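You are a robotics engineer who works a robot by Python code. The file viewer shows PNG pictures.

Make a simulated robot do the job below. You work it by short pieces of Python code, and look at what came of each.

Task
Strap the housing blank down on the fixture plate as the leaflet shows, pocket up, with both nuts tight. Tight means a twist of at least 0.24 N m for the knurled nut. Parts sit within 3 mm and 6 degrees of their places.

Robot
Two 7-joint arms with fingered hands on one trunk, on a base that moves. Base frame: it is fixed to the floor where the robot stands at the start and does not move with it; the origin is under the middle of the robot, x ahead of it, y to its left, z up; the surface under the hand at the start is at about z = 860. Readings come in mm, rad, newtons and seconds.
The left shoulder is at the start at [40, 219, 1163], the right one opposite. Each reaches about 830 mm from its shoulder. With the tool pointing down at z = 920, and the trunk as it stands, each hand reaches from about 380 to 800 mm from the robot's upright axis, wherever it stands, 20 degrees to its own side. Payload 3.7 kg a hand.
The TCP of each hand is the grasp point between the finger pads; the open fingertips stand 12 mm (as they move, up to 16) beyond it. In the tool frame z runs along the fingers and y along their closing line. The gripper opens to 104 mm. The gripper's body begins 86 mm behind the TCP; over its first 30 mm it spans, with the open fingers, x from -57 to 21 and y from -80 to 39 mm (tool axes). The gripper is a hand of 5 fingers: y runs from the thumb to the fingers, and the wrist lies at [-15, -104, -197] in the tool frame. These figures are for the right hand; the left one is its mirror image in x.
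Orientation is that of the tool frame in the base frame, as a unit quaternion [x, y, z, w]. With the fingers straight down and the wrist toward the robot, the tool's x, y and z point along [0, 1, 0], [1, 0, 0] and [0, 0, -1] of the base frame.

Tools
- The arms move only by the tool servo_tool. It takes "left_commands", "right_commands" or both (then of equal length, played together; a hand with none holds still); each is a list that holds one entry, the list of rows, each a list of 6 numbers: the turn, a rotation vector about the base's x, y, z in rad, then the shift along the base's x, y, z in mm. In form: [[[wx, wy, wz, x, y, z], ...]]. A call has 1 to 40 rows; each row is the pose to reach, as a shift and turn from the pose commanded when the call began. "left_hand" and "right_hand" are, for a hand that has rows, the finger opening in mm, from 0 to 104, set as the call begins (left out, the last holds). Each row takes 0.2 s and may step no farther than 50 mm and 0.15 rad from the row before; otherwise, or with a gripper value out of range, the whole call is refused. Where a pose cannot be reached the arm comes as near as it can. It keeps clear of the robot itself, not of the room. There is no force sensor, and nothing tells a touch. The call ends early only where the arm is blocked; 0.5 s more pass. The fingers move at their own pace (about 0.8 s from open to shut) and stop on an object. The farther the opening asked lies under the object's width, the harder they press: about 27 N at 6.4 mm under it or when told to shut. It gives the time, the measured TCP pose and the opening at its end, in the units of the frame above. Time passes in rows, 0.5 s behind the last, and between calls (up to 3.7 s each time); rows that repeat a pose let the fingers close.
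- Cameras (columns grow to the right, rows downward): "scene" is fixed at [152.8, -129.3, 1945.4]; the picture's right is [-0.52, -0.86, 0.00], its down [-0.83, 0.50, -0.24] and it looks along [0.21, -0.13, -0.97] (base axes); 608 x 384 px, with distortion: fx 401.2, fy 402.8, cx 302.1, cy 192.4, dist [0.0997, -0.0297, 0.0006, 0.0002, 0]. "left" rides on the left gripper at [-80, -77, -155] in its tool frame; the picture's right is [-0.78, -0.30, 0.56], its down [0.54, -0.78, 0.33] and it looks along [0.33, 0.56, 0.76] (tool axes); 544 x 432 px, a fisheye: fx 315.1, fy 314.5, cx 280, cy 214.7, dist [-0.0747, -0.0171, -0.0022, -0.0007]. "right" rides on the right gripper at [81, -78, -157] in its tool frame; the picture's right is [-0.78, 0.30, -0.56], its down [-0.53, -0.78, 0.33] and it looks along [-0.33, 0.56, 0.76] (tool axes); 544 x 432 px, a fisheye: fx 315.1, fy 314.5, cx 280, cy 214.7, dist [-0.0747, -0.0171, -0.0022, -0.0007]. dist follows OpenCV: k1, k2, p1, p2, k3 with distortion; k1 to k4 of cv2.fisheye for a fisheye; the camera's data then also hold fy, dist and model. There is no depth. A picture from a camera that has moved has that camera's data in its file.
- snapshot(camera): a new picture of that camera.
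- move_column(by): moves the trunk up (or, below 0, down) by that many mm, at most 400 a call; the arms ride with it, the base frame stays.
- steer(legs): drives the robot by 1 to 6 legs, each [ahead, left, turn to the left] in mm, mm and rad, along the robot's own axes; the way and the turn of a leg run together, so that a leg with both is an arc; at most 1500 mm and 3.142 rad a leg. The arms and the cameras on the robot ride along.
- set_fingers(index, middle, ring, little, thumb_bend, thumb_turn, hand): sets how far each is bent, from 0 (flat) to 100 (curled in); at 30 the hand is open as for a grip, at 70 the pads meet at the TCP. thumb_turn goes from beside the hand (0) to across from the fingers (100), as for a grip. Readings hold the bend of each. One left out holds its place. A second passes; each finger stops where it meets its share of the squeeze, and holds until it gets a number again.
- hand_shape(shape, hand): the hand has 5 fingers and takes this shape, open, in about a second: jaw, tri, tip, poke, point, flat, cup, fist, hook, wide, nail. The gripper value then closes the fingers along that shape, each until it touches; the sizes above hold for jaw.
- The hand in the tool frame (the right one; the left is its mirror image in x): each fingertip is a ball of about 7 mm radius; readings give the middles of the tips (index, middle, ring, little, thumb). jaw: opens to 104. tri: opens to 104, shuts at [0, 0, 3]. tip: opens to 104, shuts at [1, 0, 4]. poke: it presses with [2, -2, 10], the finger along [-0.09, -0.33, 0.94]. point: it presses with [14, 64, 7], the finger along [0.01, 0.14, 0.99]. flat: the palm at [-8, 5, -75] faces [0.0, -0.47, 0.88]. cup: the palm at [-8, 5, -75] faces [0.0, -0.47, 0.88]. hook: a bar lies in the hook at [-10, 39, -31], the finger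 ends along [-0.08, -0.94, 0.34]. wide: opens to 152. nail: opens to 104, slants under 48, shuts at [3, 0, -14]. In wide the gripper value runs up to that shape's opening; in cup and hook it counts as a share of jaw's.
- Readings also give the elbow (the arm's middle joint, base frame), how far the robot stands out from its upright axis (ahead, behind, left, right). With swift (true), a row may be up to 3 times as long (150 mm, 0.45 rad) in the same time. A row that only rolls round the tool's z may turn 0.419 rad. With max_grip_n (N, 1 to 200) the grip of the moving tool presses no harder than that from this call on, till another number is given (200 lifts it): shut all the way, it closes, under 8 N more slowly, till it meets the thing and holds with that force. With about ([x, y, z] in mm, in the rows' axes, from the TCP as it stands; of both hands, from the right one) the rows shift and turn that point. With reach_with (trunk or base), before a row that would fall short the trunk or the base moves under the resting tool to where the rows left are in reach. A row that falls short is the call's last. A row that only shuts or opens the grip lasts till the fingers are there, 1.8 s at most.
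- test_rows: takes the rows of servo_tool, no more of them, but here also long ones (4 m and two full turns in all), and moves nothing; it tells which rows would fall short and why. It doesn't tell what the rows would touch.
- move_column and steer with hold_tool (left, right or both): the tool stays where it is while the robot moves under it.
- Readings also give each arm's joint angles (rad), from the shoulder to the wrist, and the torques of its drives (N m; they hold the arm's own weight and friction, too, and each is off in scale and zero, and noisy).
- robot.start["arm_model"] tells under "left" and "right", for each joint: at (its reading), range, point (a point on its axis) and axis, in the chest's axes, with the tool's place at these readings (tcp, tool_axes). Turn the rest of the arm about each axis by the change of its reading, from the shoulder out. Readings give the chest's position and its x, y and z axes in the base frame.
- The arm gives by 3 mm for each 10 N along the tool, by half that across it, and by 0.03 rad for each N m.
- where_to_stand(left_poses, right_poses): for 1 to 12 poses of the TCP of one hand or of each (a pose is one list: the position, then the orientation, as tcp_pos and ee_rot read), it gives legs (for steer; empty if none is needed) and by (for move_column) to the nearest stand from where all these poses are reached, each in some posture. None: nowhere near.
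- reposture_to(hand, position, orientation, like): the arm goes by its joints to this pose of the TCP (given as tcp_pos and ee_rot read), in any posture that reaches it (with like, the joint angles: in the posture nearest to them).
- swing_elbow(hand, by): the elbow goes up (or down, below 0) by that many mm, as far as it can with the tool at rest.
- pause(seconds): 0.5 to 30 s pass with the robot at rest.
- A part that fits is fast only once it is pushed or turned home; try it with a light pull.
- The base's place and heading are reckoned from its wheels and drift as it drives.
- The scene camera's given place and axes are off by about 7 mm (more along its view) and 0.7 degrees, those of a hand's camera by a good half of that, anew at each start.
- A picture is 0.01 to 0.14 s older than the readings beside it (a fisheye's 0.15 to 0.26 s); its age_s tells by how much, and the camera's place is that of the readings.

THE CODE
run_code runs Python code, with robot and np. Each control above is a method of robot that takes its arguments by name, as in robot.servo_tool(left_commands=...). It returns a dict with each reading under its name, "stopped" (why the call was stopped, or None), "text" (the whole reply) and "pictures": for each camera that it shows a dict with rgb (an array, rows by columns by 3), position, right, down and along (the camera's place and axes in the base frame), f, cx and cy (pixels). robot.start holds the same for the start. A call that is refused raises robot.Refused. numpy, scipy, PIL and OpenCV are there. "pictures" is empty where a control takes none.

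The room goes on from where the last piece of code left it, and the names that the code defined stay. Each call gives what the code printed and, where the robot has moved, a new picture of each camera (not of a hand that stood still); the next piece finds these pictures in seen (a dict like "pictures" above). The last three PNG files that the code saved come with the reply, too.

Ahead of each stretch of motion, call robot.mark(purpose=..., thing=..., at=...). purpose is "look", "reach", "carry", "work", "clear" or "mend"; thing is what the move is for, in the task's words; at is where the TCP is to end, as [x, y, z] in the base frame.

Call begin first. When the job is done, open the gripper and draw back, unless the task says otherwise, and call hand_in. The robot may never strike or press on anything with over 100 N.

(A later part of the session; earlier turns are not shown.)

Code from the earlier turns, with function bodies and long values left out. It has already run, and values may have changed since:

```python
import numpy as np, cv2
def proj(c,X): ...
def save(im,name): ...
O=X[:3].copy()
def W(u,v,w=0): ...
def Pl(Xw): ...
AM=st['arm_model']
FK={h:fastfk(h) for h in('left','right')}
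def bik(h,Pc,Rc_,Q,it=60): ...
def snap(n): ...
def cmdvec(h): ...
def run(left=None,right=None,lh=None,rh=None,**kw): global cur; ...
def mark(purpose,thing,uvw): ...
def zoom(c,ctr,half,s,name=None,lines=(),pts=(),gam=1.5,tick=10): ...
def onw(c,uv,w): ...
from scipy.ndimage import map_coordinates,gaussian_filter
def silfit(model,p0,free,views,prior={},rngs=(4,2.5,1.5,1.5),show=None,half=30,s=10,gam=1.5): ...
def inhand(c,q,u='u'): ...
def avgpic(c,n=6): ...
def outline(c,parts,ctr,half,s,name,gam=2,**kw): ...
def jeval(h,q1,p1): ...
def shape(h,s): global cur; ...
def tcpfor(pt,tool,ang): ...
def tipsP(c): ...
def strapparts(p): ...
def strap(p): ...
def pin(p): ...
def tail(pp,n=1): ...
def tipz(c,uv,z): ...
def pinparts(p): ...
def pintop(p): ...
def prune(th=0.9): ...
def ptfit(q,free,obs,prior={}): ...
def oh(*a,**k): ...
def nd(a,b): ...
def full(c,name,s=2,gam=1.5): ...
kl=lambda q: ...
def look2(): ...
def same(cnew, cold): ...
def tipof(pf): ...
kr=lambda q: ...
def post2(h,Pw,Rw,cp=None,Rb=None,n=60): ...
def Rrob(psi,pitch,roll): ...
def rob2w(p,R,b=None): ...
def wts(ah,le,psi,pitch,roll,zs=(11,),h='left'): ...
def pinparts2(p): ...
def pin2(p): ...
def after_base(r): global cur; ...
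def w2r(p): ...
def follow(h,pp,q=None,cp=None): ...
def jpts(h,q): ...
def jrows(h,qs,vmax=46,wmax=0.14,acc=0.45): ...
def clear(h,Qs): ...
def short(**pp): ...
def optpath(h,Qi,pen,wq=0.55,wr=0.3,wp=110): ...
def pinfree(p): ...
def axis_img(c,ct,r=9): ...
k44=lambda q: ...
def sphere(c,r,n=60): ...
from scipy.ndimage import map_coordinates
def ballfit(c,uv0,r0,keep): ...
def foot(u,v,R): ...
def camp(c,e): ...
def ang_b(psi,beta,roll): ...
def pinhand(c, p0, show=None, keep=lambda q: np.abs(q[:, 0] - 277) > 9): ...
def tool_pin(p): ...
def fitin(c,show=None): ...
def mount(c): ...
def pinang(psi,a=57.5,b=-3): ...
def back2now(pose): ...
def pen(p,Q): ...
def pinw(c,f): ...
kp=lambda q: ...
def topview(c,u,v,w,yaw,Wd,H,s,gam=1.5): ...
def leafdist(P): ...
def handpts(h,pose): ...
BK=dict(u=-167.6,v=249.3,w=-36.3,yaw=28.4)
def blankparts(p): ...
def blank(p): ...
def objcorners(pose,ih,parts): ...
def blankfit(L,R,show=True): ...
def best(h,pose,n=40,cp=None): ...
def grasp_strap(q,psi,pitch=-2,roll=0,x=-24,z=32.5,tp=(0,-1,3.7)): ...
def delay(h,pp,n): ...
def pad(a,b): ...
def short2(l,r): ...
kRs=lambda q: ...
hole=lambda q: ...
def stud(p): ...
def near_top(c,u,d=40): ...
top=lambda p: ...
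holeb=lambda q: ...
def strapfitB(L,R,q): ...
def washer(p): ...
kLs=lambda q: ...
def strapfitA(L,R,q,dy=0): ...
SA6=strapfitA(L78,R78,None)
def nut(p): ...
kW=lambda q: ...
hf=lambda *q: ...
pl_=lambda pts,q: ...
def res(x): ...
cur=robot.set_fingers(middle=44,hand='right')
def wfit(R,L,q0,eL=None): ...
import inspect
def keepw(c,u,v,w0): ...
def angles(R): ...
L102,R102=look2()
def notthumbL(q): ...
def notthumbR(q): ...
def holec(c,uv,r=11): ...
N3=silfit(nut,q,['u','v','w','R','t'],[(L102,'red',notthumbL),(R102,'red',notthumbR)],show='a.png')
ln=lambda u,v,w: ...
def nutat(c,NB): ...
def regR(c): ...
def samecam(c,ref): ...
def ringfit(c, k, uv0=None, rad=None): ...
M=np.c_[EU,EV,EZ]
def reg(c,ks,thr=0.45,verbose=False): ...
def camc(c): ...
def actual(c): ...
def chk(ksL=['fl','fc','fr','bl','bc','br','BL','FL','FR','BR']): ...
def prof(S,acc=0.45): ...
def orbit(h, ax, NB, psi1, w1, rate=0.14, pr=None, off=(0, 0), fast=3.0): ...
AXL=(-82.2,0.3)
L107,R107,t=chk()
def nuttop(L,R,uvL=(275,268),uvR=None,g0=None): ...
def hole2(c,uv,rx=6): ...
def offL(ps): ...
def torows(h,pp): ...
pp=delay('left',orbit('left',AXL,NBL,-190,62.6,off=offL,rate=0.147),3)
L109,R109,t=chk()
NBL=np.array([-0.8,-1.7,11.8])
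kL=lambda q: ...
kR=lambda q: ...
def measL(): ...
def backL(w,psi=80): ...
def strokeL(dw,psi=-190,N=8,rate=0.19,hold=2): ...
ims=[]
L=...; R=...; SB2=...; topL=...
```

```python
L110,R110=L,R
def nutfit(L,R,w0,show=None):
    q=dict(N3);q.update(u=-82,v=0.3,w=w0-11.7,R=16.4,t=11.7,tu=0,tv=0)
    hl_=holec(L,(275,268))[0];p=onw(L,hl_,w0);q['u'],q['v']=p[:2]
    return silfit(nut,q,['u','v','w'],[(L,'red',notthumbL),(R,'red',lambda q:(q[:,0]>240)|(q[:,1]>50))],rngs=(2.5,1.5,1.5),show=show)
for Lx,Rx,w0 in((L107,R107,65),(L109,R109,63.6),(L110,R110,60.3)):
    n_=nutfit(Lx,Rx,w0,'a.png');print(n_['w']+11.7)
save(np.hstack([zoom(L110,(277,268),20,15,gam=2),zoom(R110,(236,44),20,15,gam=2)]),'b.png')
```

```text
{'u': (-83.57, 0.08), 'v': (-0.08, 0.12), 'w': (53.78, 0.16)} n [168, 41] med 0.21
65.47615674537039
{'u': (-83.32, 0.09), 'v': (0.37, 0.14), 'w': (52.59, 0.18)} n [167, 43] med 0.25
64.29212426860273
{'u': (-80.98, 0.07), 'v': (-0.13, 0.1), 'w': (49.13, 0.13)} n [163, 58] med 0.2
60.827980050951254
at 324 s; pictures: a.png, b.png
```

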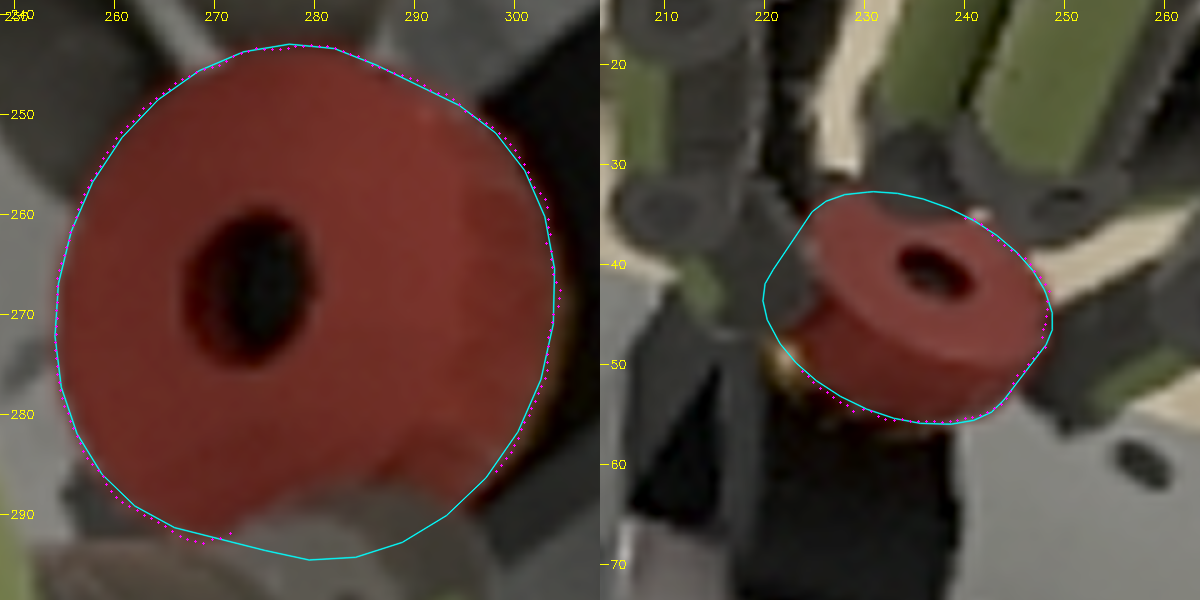

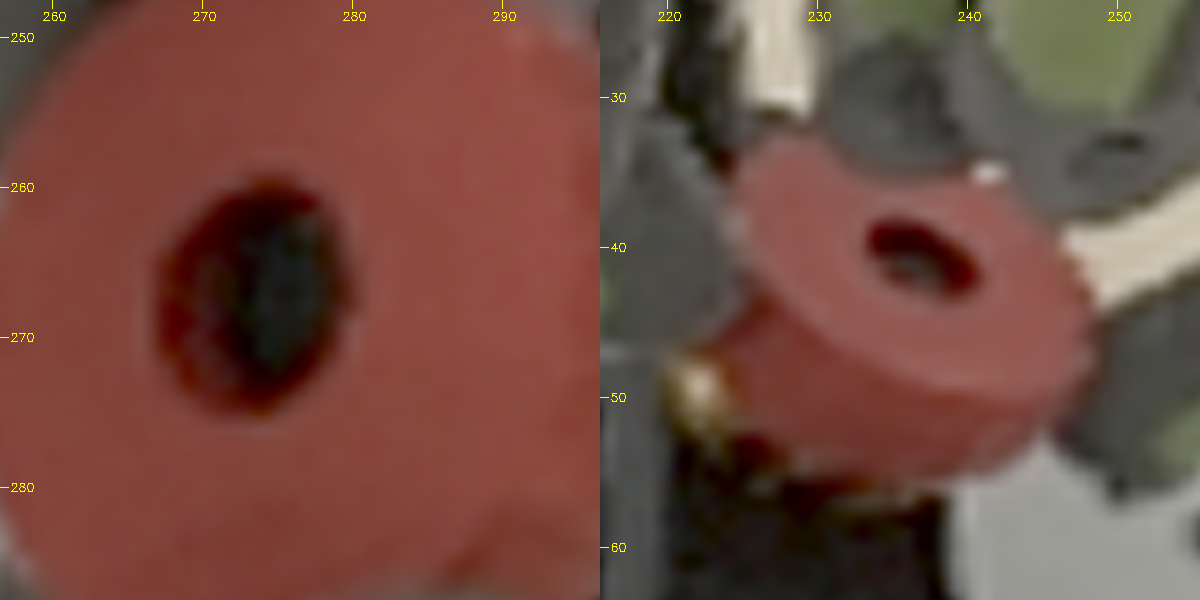

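```python
HIST=[]
def measL(show=None):
    snap('left');L,R=look2();reg(L,['bl','bc','br','BL','FL']);reg(R,['fl','fc','fr','FL','FR','BL'])
    n_=nutfit(L,R,topL-1.1,show);T=np.array([n_['u'],n_['v'],n_['w']+11.7]);print('in hand',inhand(L,n_)[0],L['tips'][[0,1,4]].tolist())
    S_=silfit(strap,dict(SB2),['u','v','yaw'],[(L,'dark',kL),(R,'dark',kR)],rngs=(3,1.5,1.5))
    HIST.append((L,R,T,S_));return L,R,T,S_
topL=60.83;ims=[]
for i in range(2):
    backL(topL+0.0);strokeL(1.5)
    L,R,T,SB2=measL();d=topL-T[2];topL=T[2];print('down',d,'top',topL)
    ims.append(np.hstack([zoom(L,(-82,0,55),40,6,gam=1.7),zoom(R,(-82,0,55),20,12,gam=1.7)]))
    if not(0.7<d<2) or abs(SB2['yaw'])>3:break
save(np.vstack(ims),'a.png')
```

```text
t 329.7 rows 20 stopped None
["left joints allow a turn about the tool's z of: [2.443, -0.698]"]
left at [-83.27   0.52  60.21] [80.   -0.91  0.13] err [ 0.75  1.59 -0.62] [-0.14 -0.06  0.  ] gap 45.7 elbow [-254.  -93.  342.] q [1.815, -0.028, -1.908, 1.48, 1.658, -1.894, 2.824]
t 336.4 rows 29 stopped None
["left joints allow a turn about the tool's z of: [0.873, -2.094]"]
left at [-78.97  -0.11  59.11] [-189.81   -1.19    0.24] err [ 3.    0.9  -0.22] [-0.23 -0.2   0.19] gap 26.6 elbow [-274.  -84.  290.] q [1.632, 0.03, -1.751, 0.983, 2.201, -1.922, -2.307]
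{'u': (-81.63, 0.08), 'v': (-0.26, 0.11), 'w': (49.41, 0.16)} n [171, 45] med 0.29
in hand [-1.66 -0.83  9.18] [[-9.0, 19.0, 3.6], [9.6, 17.1, 3.7], [1.1, -20.9, 2.6]]
{'u': (-82.09, 0.13), 'v': (0.32, 0.09), 'yaw': (-1.34, 0.15)} n [146, 89] med 0.29
down -0.27732922375689384 top 61.10732922375689
at 336 s; pictures: scene, a.png
```

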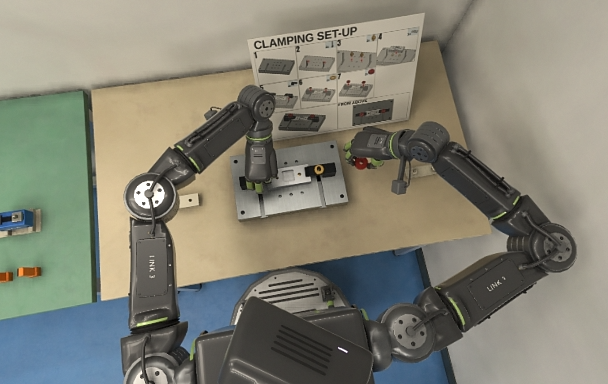

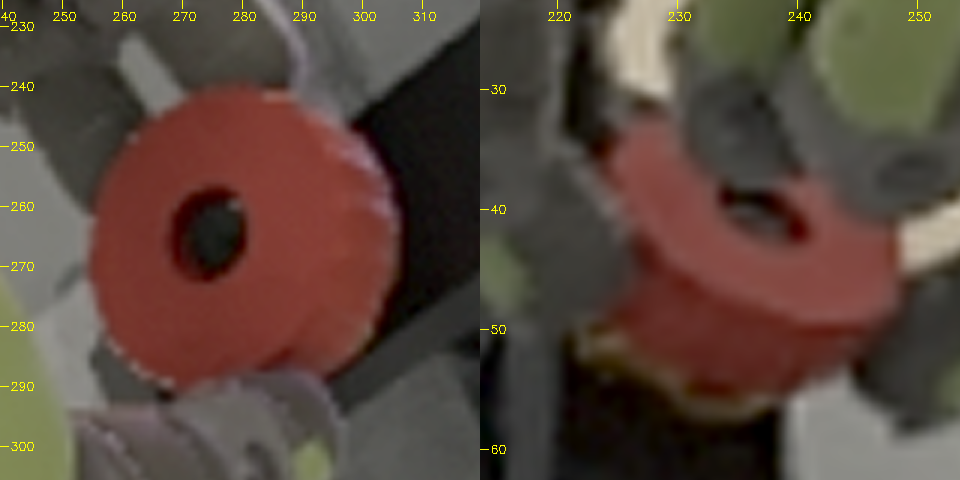

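```python
L111,R111=L,R
avgpic(L111,6);avgpic(R111,6)
n_=nutfit(L111,R111,60.5,'a.png')
a=holec(L110,(275,268))[0];b=holec(L111,(275,265))[0];print(a,b)
save(np.vstack([np.hstack([zoom(L110,a,14,20,gam=2.4),zoom(L111,b,14,20,gam=2.4)]),np.hstack([zoom(R110,(235,45),20,14,gam=2.4),zoom(R111,(235,45),20,14,gam=2.4)])]),'b.png')
print(cur['left_joint torques'] if 'left_joint torques' in cur else [k for k in cur])
```

```text
{'u': (-81.75, 0.09), 'v': (-0.12, 0.12), 'w': (49.6, 0.17)} n [172, 45] med 0.29
[273.45 267.37] [274.08 264.67]
[12.24, 1.7, 3.38, -0.3, 0.37, -1.56, -0.07]
at 336 s; pictures: a.png, b.png
```

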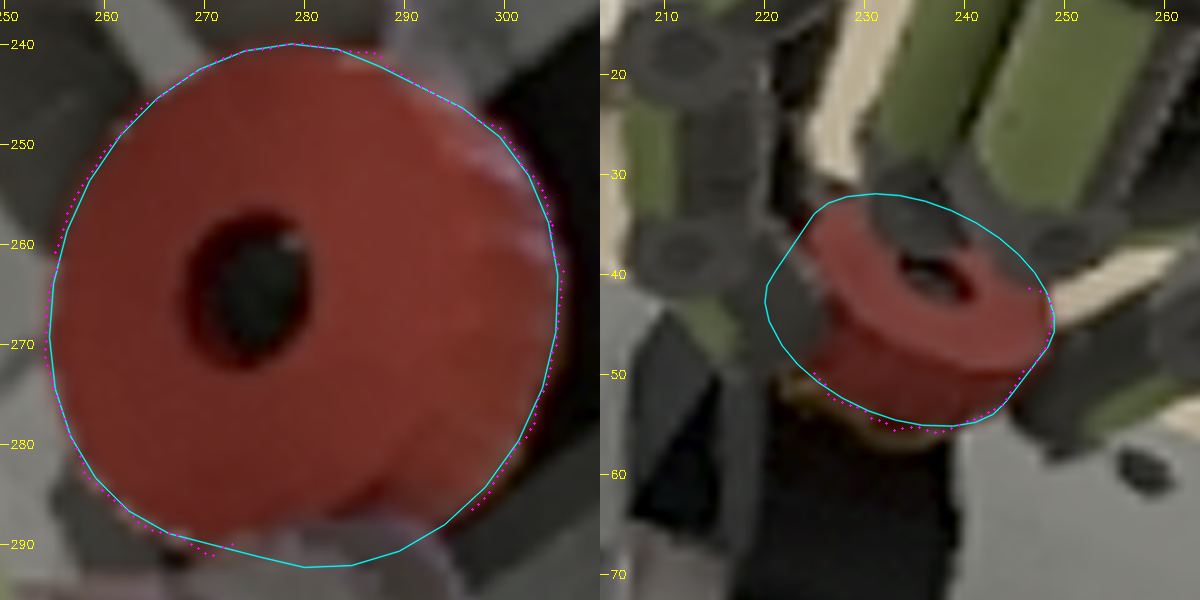

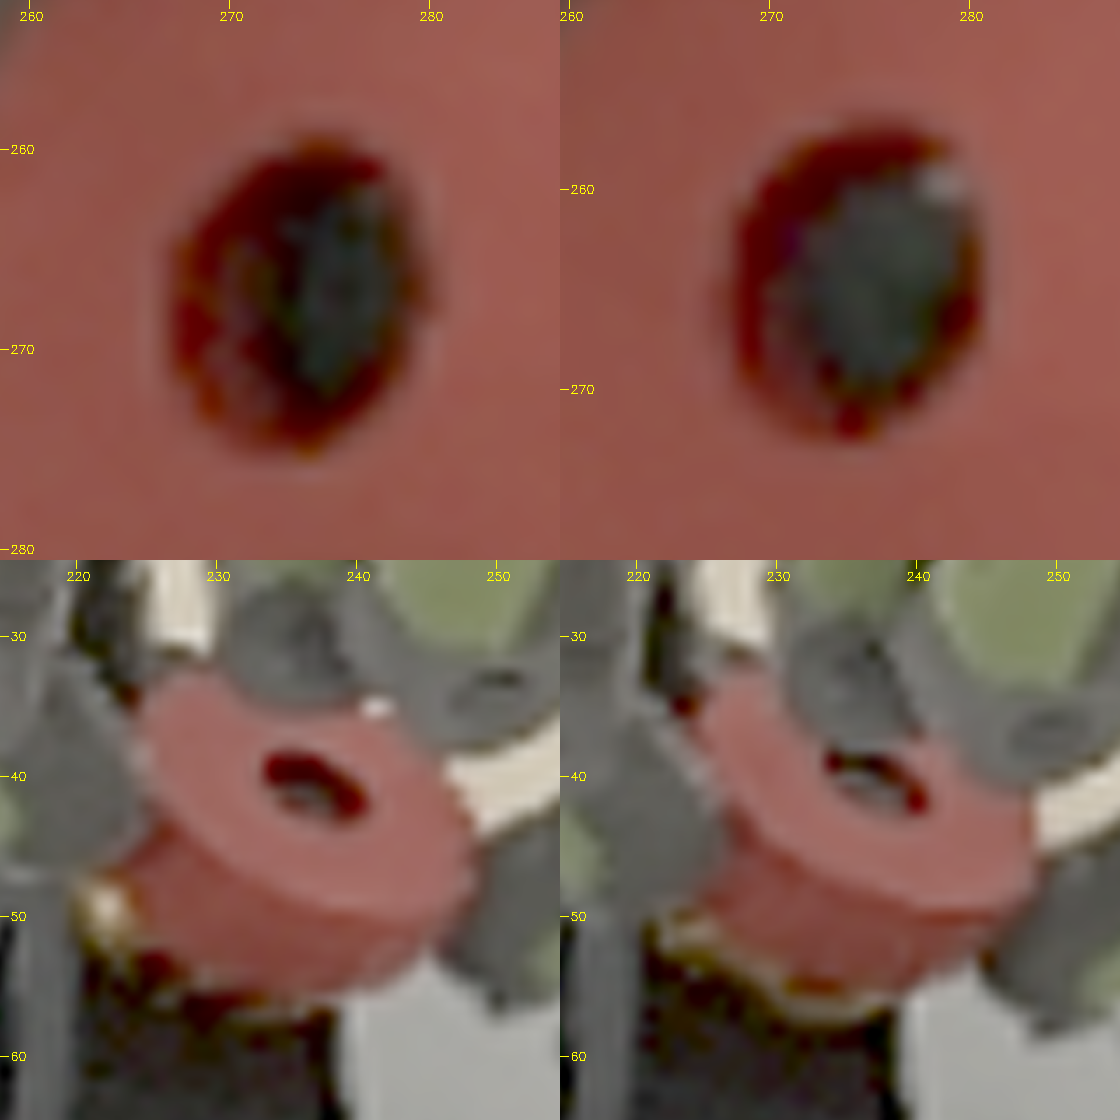

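```python
print(BK);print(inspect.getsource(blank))
reg(R111,['fl','fc','fr','FL','FR','BL'],verbose=True)
def blankview(c,name=None):
    return outline(c,blank(BK)+strap(SA6),(20,0,20),(50,70),7,name,gam=1.6)
save(np.hstack([blankview(R102),blankview(R111)]),'a.png')
save(zoom(L111,(20,0,20),(75,55),7,gam=1.8),'b.png')
print([snap('left')[1]['left_joint torques'] for i in range(3)])
```

```text
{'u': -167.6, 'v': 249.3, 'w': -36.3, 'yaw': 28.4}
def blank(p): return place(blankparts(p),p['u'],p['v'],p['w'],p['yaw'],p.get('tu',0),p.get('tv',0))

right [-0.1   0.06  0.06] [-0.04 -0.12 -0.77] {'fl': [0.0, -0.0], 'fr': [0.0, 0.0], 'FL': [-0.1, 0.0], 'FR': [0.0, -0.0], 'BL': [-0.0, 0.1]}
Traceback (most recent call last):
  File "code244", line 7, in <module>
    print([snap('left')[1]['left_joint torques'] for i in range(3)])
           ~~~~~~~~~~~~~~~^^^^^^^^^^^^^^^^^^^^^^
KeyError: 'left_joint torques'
at 336 s; pictures: a.png, b.png
```

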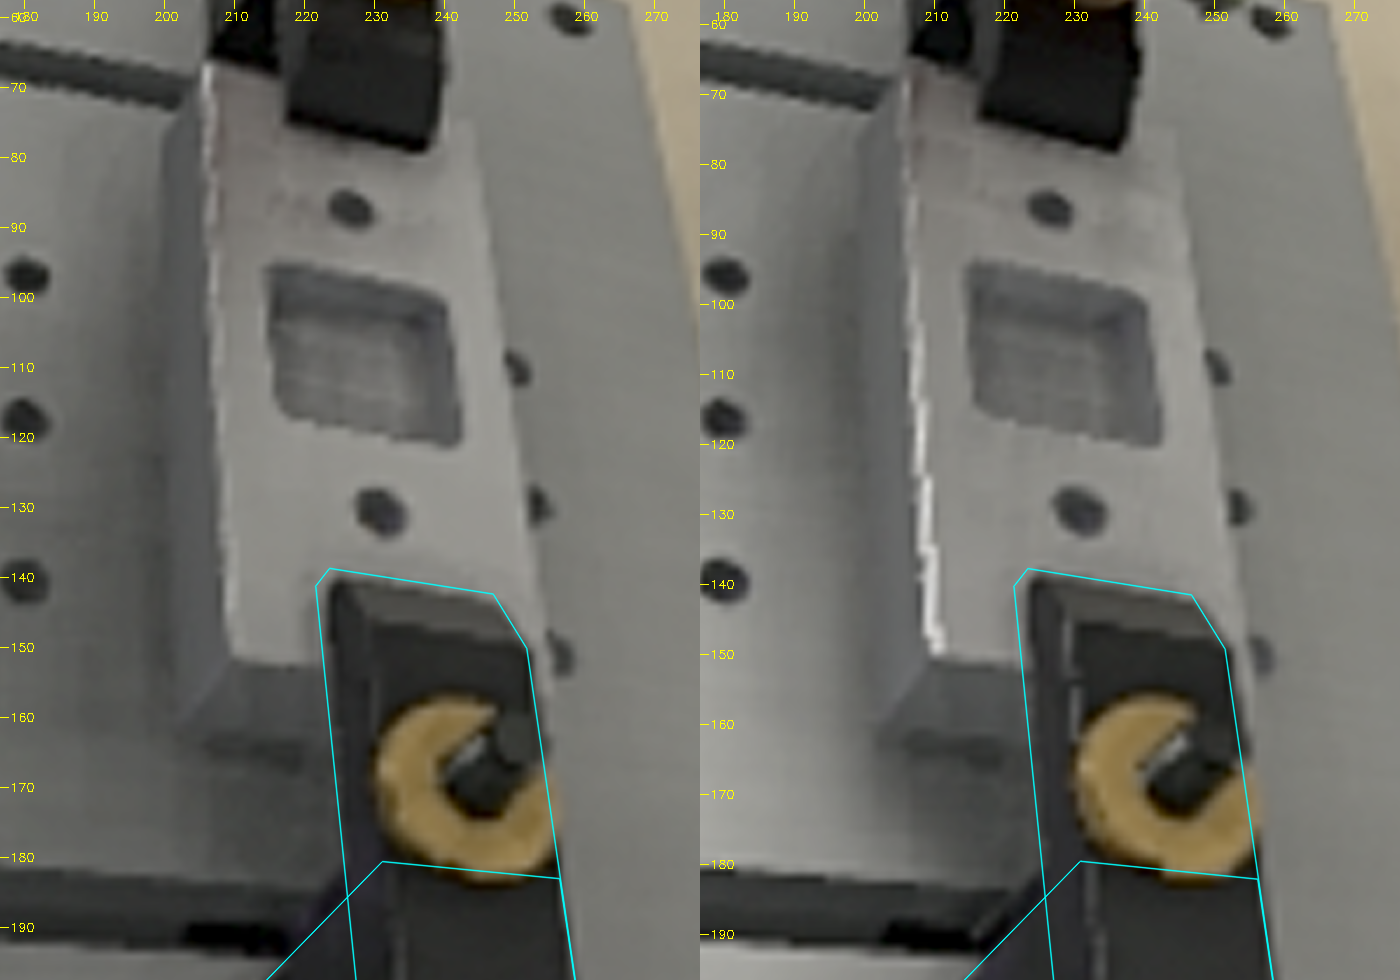

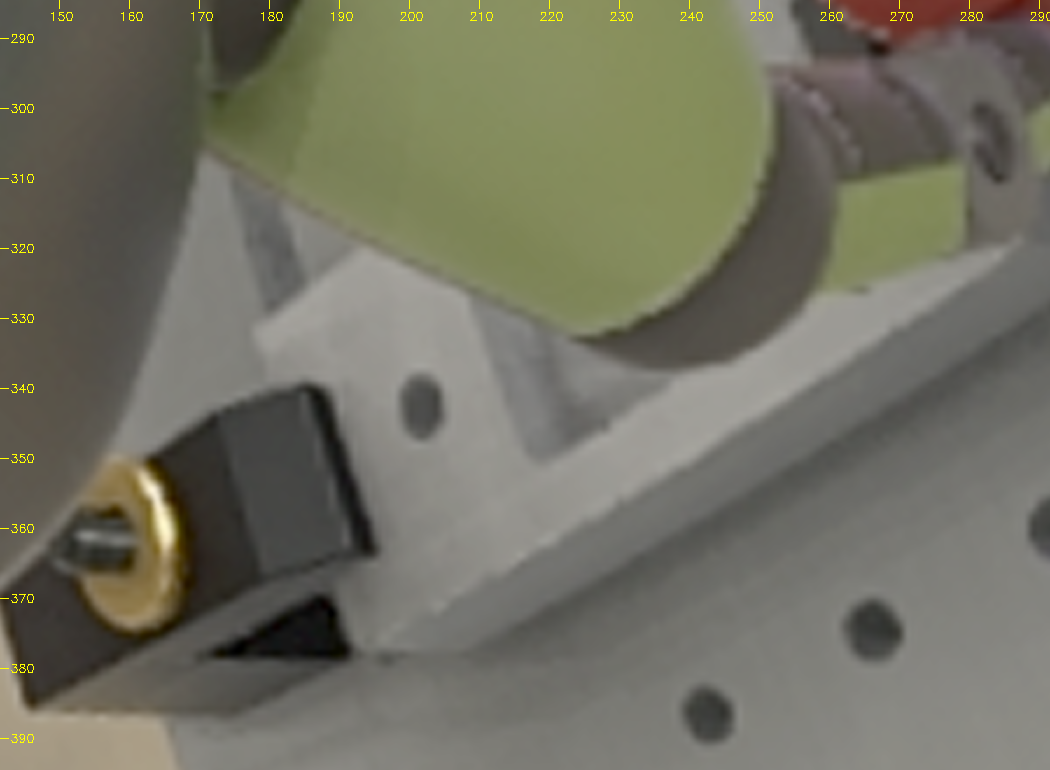

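```python
topL=60.9
backL(topL+0.2)
snap('left');L112,R112=look2();avgpic(L112,4);reg(L112,['fl','fc','bl','bc','br','BL']);tq0=cur['left_joint torques']
strokeL(0.3,psi=-55,N=12,rate=0.147,hold=3)
snap('left');L113,R113=look2();avgpic(L113,4);avgpic(R113,4);reg(L113,['fl','fc','fr','FL','FR','BR']);reg(R113,['fl','fc','fr','FL','FR','BL'])
print(tq0,cur['left_joint torques'],L113['tips'][[0,1,4]].tolist())
a=holec(L112,(275,268))[0];b=holec(L113,(275,267))[0];print(a,b)
save(np.vstack([np.hstack([zoom(L112,a+[5,2],32,9,gam=1.8),zoom(L113,b+[5,2],32,9,gam=1.8)]),np.hstack([zoom(R112,(235,45),24,12,gam=2.),zoom(R113,(235,45),24,12,gam=2.)])]),'b.png')
T=nuttop(L113,R113,g0=(-82,0.2,60.5))
S_=silfit(strap,dict(SB2),['u','v','yaw'],[(L113,'dark',lambda q:(q[:,0]>296)|(q[:,1]>326)),(R113,'dark',kR)],rngs=(2.5,1.5,1.5))
```

```text
t 342.1 rows 20 stopped None
["left joints allow a turn about the tool's z of: [5.585, -0.698]"]
left at [-83.49  -0.31  60.01] [80.   -1.05  0.05] err [ 0.53  0.75 -1.09] [-0.04  0.06  0.  ] gap 45.5 elbow [-258.  -95.  338.] q [1.805, -0.026, -1.897, 1.48, 1.644, -1.904, 2.826]
t 347.5 rows 22 stopped None
["left joints allow a turn about the tool's z of: [0.0, -2.618]"]
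left at [-85.41   9.33  60.61] [-54.44  -1.47   0.62] err [-2.27  7.92 -0.19] [ 0.77 -0.03  0.55] gap 16.8 elbow [-433. -142.  375.] q [1.99, 0.543, -2.133, 1.981, 1.344, -0.538, 0.654]
[10.53, 0.83, 4.16, -1.29, -0.16, -1.02, -0.12] [8.63, -3.2, 7.13, 3.06, 1.35, 2.8, 0.36] [[-9.0, 19.8, 4.6], [10.2, 8.5, 2.9], [6.6, -15.1, 0.5]]
[275.35 268.82] [274.55 265.92]
top [-87.01   4.85  58.86] [[4.69, 0.76], [2.53, -0.6]] tool [-1.84 -3.38  0.92]
{'u': (-81.45, 0.04), 'v': (-0.26, 0.05), 'yaw': (-2.55, 0.11)} n [315, 91] med 0.22
at 348 s; pictures: scene, left, b.png
```

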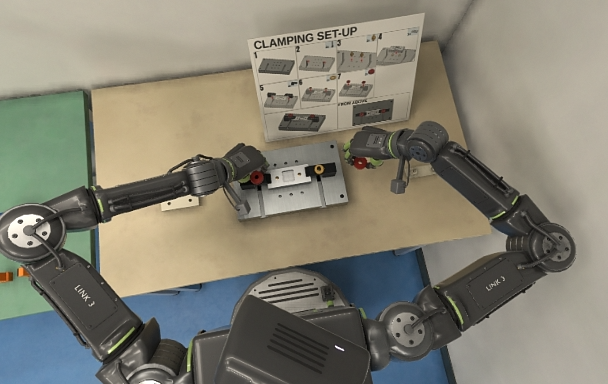

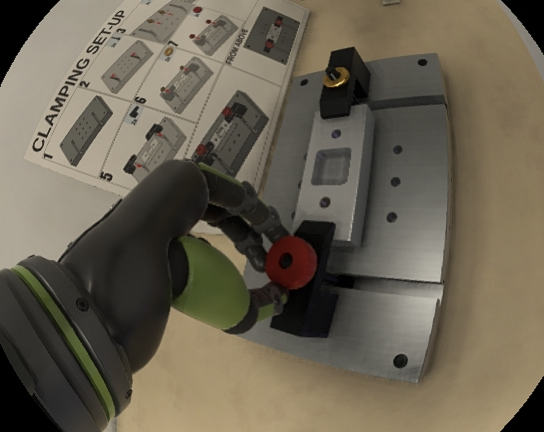

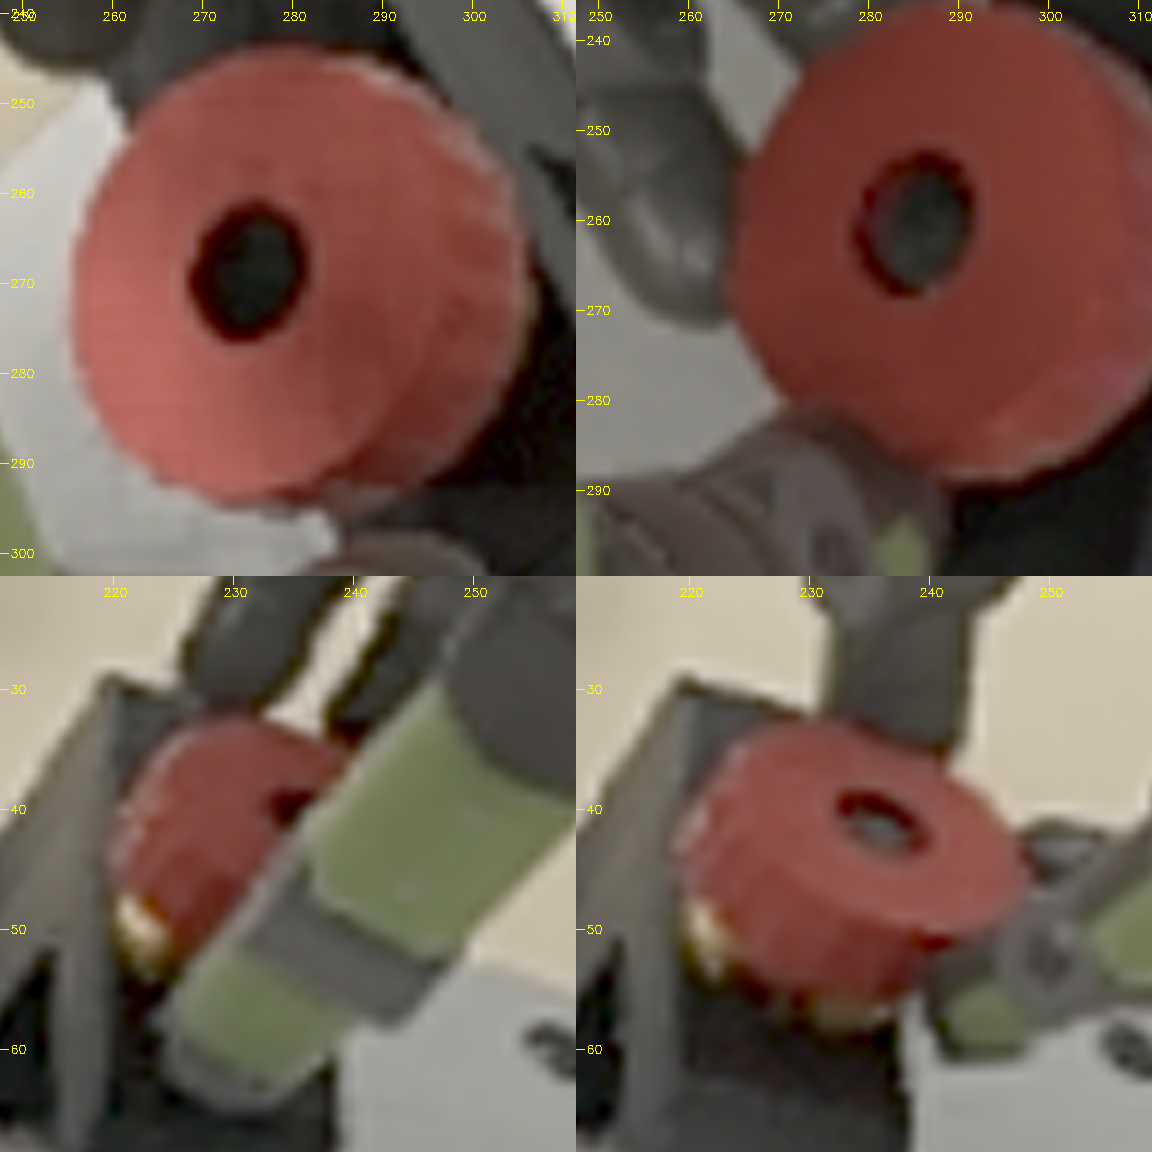

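```python
ld=dict(cur)
mark('work','knurled nut',cmdvec('left'))
run(left=[cmdvec('left')]*2,lh=45)
un=dict(cur)
snap('left');L114,R114=look2();avgpic(L114,4);avgpic(R114,4);reg(L114,['fl','fc','fr','FL','FR','BR']);reg(R114,['fl','fc','fr','FL','FR','BL'])
for c in(L113,L114):print(Pl(actual(c)[0]),angles(actual(c)[1]))
print(ld['left_joint torques'],un['left_joint torques'])
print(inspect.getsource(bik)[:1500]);print(AM['left'].keys())
b=holec(L114,proj(camc(L114),W(-82,0,60.5)))[0]
T=nuttop(L114,R114,uvL=b,g0=(-82,0.2,60.5))
S_=silfit(strap,dict(SB2),['u','v','yaw'],[(L114,'dark',lambda q:(q[:,0]>296)|(q[:,1]>330)),(R114,'dark',kR)],rngs=(2.5,1.5,1.5))
save(np.hstack([zoom(L114,b+[5,2],50,6,gam=1.8),zoom(R114,(235,45),25,12,gam=2.)]),'b.png')
```

```text
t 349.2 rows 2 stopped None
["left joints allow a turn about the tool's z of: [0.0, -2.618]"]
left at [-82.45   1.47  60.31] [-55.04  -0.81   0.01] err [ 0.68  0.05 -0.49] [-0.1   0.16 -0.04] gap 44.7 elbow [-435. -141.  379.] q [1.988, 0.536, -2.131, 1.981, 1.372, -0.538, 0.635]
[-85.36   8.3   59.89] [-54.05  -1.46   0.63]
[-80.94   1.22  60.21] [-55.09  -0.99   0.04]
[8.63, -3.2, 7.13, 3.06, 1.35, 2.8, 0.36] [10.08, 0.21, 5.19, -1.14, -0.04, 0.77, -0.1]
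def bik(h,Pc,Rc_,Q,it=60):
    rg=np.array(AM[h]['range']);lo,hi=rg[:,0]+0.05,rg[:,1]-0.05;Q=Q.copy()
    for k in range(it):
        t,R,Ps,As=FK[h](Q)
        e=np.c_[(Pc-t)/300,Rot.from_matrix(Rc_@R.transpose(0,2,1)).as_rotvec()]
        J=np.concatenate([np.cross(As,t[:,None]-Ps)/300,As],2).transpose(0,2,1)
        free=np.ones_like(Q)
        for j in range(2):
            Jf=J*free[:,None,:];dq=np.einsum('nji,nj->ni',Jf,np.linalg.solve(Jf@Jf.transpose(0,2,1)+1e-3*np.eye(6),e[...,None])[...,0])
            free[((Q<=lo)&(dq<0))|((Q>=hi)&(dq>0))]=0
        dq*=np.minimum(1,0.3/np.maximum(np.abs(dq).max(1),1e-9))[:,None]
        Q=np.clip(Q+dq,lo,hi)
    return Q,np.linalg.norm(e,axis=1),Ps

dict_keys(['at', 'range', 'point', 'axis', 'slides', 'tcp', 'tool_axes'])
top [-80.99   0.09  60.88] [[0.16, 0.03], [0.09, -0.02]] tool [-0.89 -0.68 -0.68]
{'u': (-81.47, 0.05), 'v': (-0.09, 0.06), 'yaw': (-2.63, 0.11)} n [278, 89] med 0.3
at 349 s; pictures: scene, left, b.png
```

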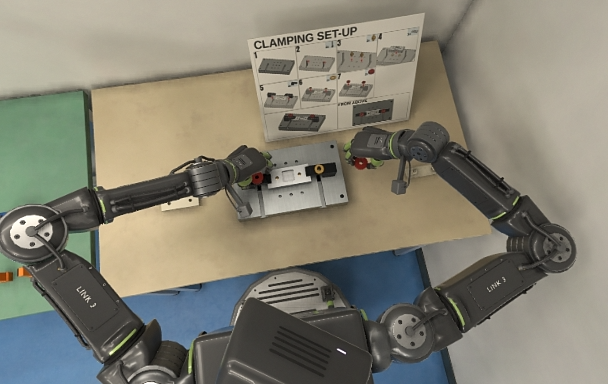

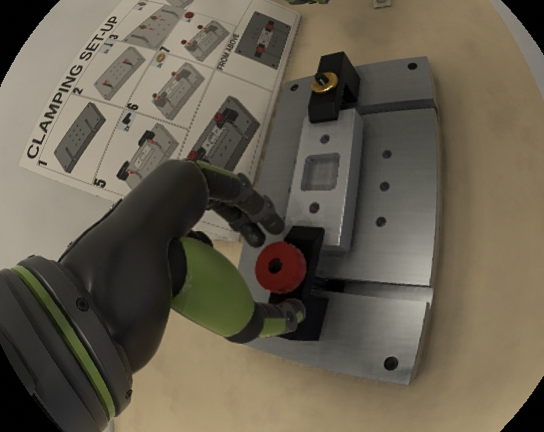

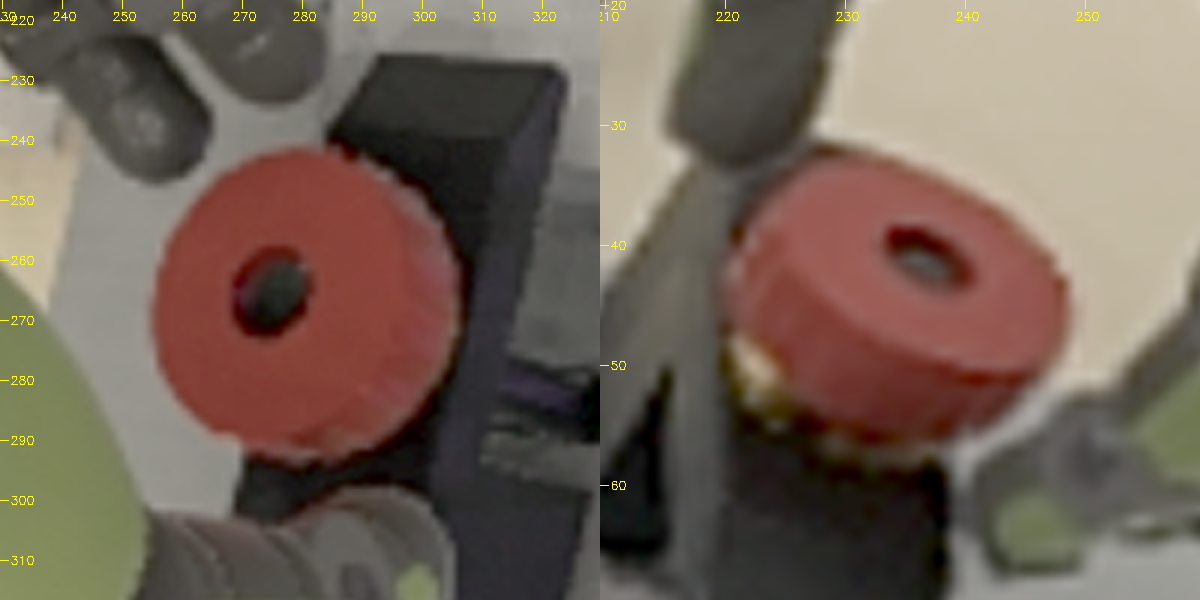

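```python
def wrench(h,a,b,ref):
    q=np.array(a[h+'_joint angles']);cp=np.array(a['chest position']);Rb=np.array(a['chest axes']).T
    t,R,Ps,As=FK[h](q[None]);Pw=(Ps[0]-t[0])@Rb.T+np.array(a[h+'_tcp_pos']);Aw=As[0]@Rb.T
    Pp=(Pw-W(*ref))@M/1000;Ap=Aw@M
    JT=np.c_[np.cross(Ap,-Pp),Ap];d=np.array(a[h+'_joint torques'])-np.array(b[h+'_joint torques'])
    sg=np.array([0.5,0.5,0.35,0.35,0.1,0.1,0.1])
    pri=np.diag([0,0,0,1/0.25,1/0.25,0])
    A=np.vstack([JT/sg[:,None],pri]);y=np.r_[d/sg,np.zeros(6)]
    w_=np.linalg.lstsq(A,y,rcond=None)[0];sd=np.sqrt(np.diag(np.linalg.inv(A.T@A)))
    print('F',np.round(w_[:3],1),'T',np.round(w_[3:],2),'sd',np.round(sd,2),'res',np.round(JT@w_-d,2));return w_,JT
w_,JT=wrench('left',ld,un,(-81,0,56))
print(np.round(JT,3))
```

```text
F [ 7.7 -7.6  0.2] T [-0.14 -0.2  -0.15] sd [1.23 1.01 1.14 0.22 0.19 0.18] res [-0.25 -0.17  0.32  0.13 -0.05 -0.05  0.03]
[[ 0.    0.22  0.4   1.   -0.01  0.  ]
 [-0.28  0.19  0.08 -0.01 -0.4   0.92]
 [ 0.31  0.04  0.36  0.51 -0.79 -0.34]
 [ 0.09 -0.46 -0.09 -0.45  0.09 -0.89]
 [ 0.03 -0.13 -0.01 -0.87 -0.25  0.42]
 [ 0.2  -0.03  0.1   0.07 -0.92 -0.39]
 [ 0.04 -0.02  0.01 -0.5  -0.37  0.78]]
at 349 s; pictures: none, as the robot has not moved
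```

```python
def unwrap(c,ctr,wt,R=15.8,a0=None,span=80,ws=(1.5,10.5)):
    cc=camc(c);cp=Pl(np.array(cc['position']));ac=np.degrees(np.arctan2(cp[1]-ctr[1],cp[0]-ctr[0]))
    A=np.arange(-180,180,0.5);Wz=wt-np.linspace(ws[0],ws[1],30)
    P=np.stack([ctr[0]+R*np.cos(np.radians(A))[None]+0*Wz[:,None],ctr[1]+R*np.sin(np.radians(A))[None]+0*Wz[:,None],Wz[:,None]+0*A[None]],-1)
    uv=proj(cc,O+P@M.T);I=c['rgb'].astype(float)
    out=np.stack([map_coordinates(I[...,k],[uv[...,1],uv[...,0]],order=3) for k in range(3)],-1)
    vis=np.abs((A-ac+180)%360-180)<span;out[:,~vis]=0
    return A,out,vis
def strip(c,ctr,wt):
    A,o,vis=unwrap(c,ctr,wt);g_=o.mean(2);hp=g_-gaussian_filter(g_,(0,14));im=np.clip(128+hp*14,0,255);im[:,~vis]=0
    return np.vstack([np.clip(o*2,0,255),np.repeat(im[...,None],3,2)]).astype(np.uint8)
avgpic(L114,12);avgpic(R114,12)
im=np.vstack([strip(L114,(-81,0.1),60.9),strip(R114,(-81,0.1),60.9),strip(L112,(-81.6,0),60.9)])
save(cv2.resize(im,None,fx=2,fy=3,interpolation=cv2.INTER_CUBIC),'a.png')
```

```text
at 349 s; pictures: a.png
```

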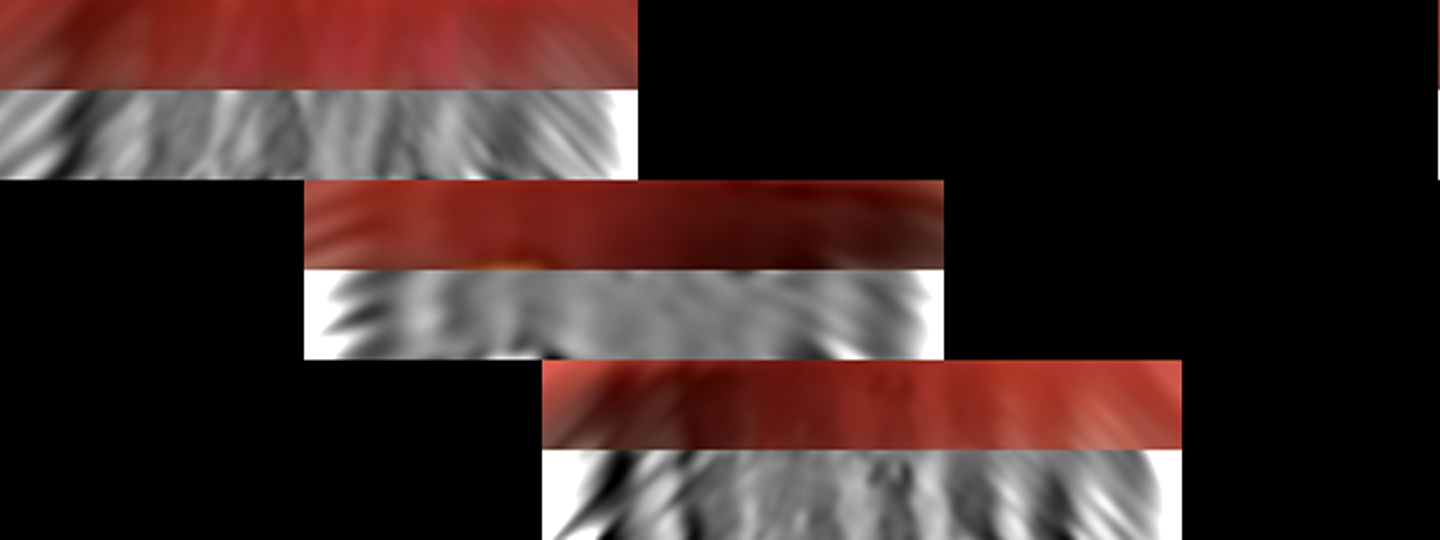

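```python
NB2=np.array([-0.5,-1.0,11.8])
pp=delay('left',orbit('left',(-81.0,0.1),NB2,-85,cmdvec('left')[2],off=(-2.0,0.1),rate=0.09,fast=1.5),3)
print(np.round(pp,1)[2:,:4],short(left=pp))
mark('work','knurled nut',pp[-1])
run(left=tail(pp),lh=20,max_grip_n=200)
ld=dict(cur)
snap('left');L115,R115=look2();avgpic(L115,10);avgpic(R115,6);reg(L115,['fl','fc','fr','FL','FR','BR','BL','bl','bc','br'],verbose=True);reg(R115,['fl','fc','fr','FL','FR','BL'])
print(ld['left_joint torques'],L115['tips'][[0,1,4]].tolist(),Pl(actual(L115)[0]),angles(actual(L115)[1]))
b=holec(L115,proj(camc(L115),W(-81,0,60.5)))[0]
T=nuttop(L115,R115,uvL=b,g0=(-81,0.2,60.5))
S_=silfit(strap,dict(S_),['u','v','yaw'],[(L115,'dark',lambda q:(q[:,0]>305)|(q[:,1]>335)),(R115,'dark',kR)],rngs=(2.5,1.5,1.5),show='c.png',half=70,s=4)
save(np.hstack([zoom(L115,b+[5,2],50,6,gam=1.8),zoom(R115,(235,45),25,12,gam=2.)]),'b.png')
im=np.vstack([strip(L114,(-81,0.1),60.9),strip(L115,T[:2],60.9)])
save(cv2.resize(np.roll(im,200,1),None,fx=2,fy=3,interpolation=cv2.INTER_CUBIC),'a.png')
```

```text
[[-83.1   1.4  60.8 -55. ]
 [-83.1   1.4  60.8 -56.2]
 [-83.    1.3  60.8 -59.7]
 [-82.8   1.2  60.8 -64.8]
 [-82.5   1.   60.8 -70. ]
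 [-82.4   0.9  60.8 -75.2]
 [-82.3   0.8  60.8 -80.3]
 [-82.3   0.8  60.8 -83.8]
 [-82.3   0.8  60.8 -85. ]] every row is in reach
t 352.7 rows 12 stopped None
["left joints allow a turn about the tool's z of: [2.618, -0.349]"]
left at [-81.99   4.2   58.91] [-84.22  -1.38   0.06] err [ 0.27  3.44 -1.89] [ 0.1  -0.37  0.78] gap 24.8 elbow [-443. -129.  325.] q [1.784, 0.588, -1.901, 1.772, 2.007, -0.709, -0.492]
left [-0.04  0.03  0.04] [-0.39  0.01  0.98] {'fl': [0.1, -0.0], 'fc': [0.2, -0.2], 'fr': [-0.0, -0.1], 'FL': [-0.2, 0.1], 'FR': [-0.0, 0.1], 'BR': [-0.3, 0.1], 'BL': [-0.0, 0.0], 'br': [0.1, 3.8]}
[10.28, -1.41, 5.93, 1.2, 0.8, 0.06, -0.23] [[-10.1, 20.2, 4.3], [10.8, 15.3, 3.4], [-4.3, -19.6, 1.8]] [-81.67   3.19  59.77] [-84.23  -1.36   0.15]
top [-81.64  -1.02  61.33] [[1.07, -0.21], [0.6, -0.06]] tool [-4.18 -0.36 -1.58]
{'u': (-82.04, 0.07), 'v': (-0.14, 0.05), 'yaw': (-2.77, 0.1)} n [219, 87] med 0.21
at 353 s; pictures: scene, left, c.png, b.png, a.png
```

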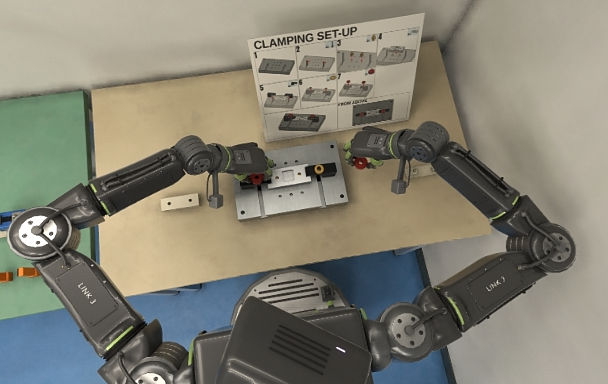

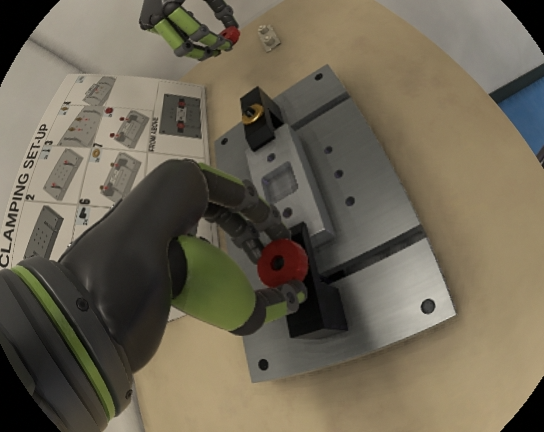

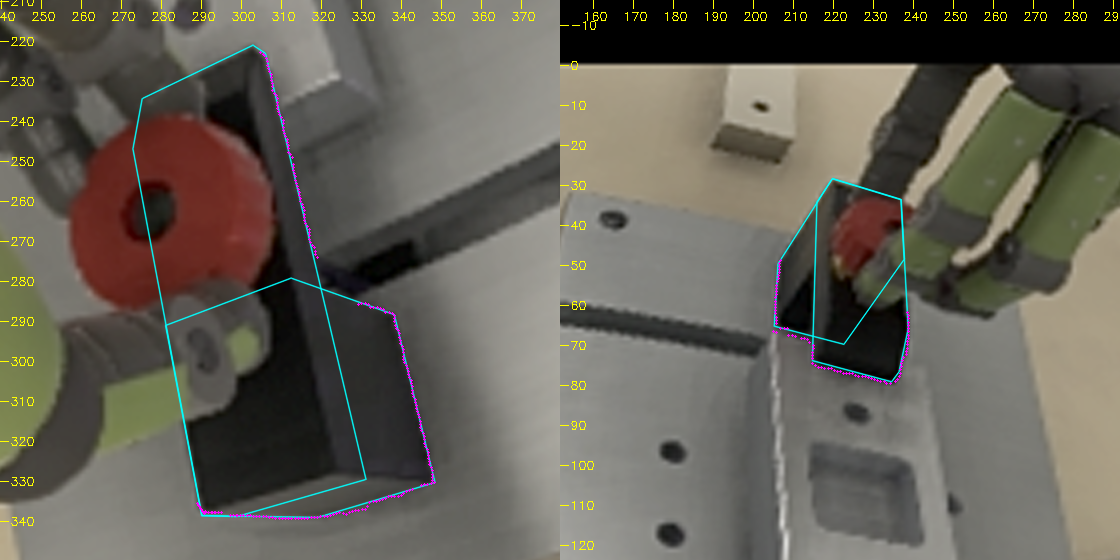

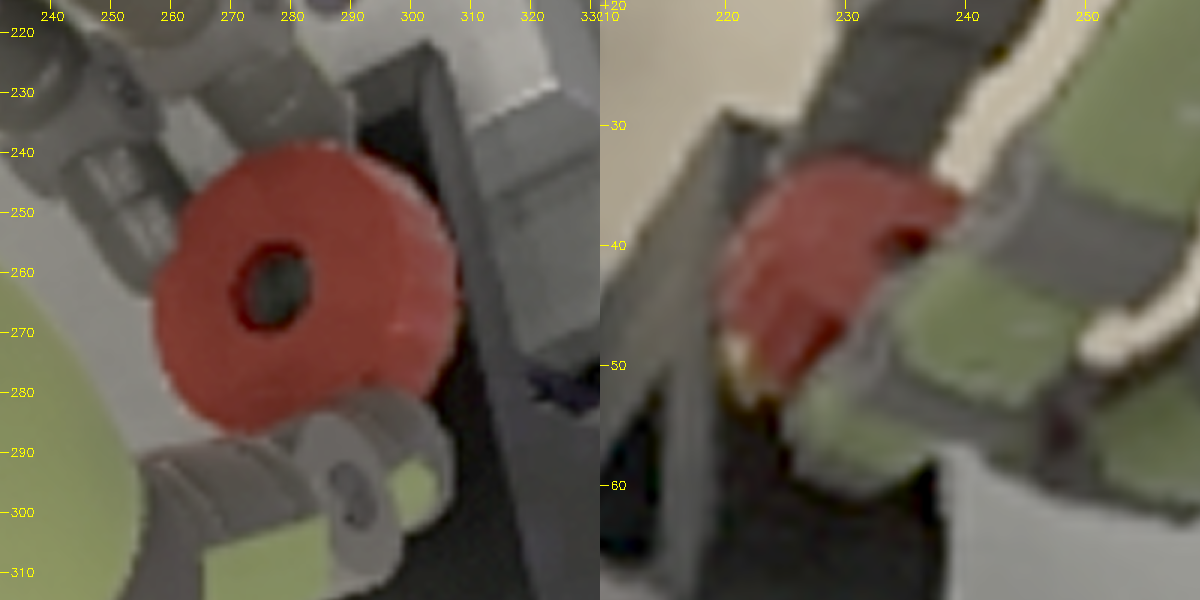

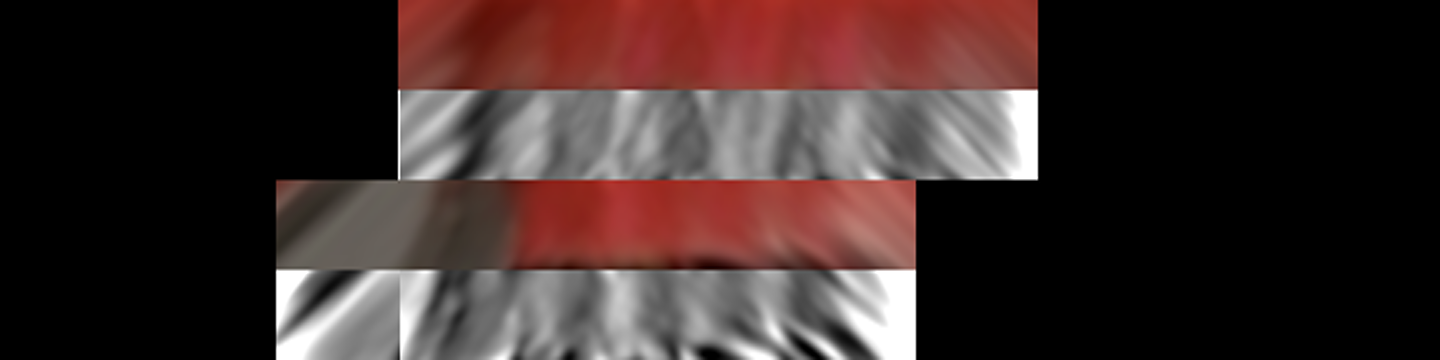

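```python
ld1=ld
pp=orbit('left',(-81.0,0.1),NB2,-100,cmdvec('left')[2],off=(-1.8,-1.0),rate=0.07,fast=1.5)
mark('work','knurled nut',pp[-1])
run(left=tail(pp))
ld=dict(cur)
snap('left');L116,R116=look2();avgpic(L116,10);avgpic(R116,6);reg(L116,['fl','fc','fr','FL','FR','BL'],verbose=True);reg(R116,['fl','fc','fr','FL','FR','BL'])
print(ld['left_joint torques'],L116['tips'][[0,1,4]].tolist(),Pl(actual(L116)[0]),angles(actual(L116)[1]))
b=holec(L116,proj(camc(L116),W(-81,0,60.5)))[0];T=onw(L116,b,60.9);print(T,onw(L115,holec(L115,proj(camc(L115),W(-81,0,60.5)))[0],60.9))
S_=silfit(strap,dict(S_),['u','v','yaw'],[(L116,'dark',lambda q:(q[:,0]>305)|(q[:,1]>335)),(R116,'dark',kR)],rngs=(2.5,1.5,1.5))
save(np.hstack([zoom(L116,b+[5,2],50,6,gam=1.8),zoom(R116,(235,45),25,12,gam=2.)]),'b.png')
im=np.vstack([strip(L114,(-81,0.1),60.9),strip(L115,onw(L115,holec(L115,proj(camc(L115),W(-81,0,60.5)))[0],60.9)[:2],60.9),strip(L116,T[:2],60.9)])
save(cv2.resize(np.roll(im,200,1),None,fx=2,fy=3,interpolation=cv2.INTER_CUBIC),'a.png')
```

```text
t 354.6 rows 7 stopped None
["left joints allow a turn about the tool's z of: [2.443, -0.524]"]
left at [-77.36   4.98  60.61] [-99.78  -1.47   0.28] err [ 4.57  5.53 -0.19] [ 0.2  -0.51  0.22] gap 17.3 elbow [-433. -123.  297.] q [1.679, 0.548, -1.765, 1.635, 2.147, -0.922, -0.864]
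left [-0.02  0.05  0.15] [ 0.2   0.11 -0.58] {'fl': [-0.1, 0.0], 'fc': [-0.0, -0.0], 'fr': [0.1, -0.1], 'FL': [-0.0, 0.0], 'FR': [-0.1, 0.1], 'BL': [0.1, 0.0]}
[9.06, 0.64, 3.7, 2.44, 1.44, -3.44, 0.58] [[-9.3, 18.1, 4.7], [9.2, 13.9, 2.8], [11.9, -14.0, -0.2]] [-77.84   5.37  60.83] [-99.65  -1.6    0.31]
[-81.48  -0.16  60.9 ] [-81.24   0.03  60.9 ]
{'u': (-81.95, 0.08), 'v': (-0.16, 0.06), 'yaw': (-2.63, 0.11)} n [222, 86] med 0.3
at 355 s; pictures: scene, left, b.png, a.png
```

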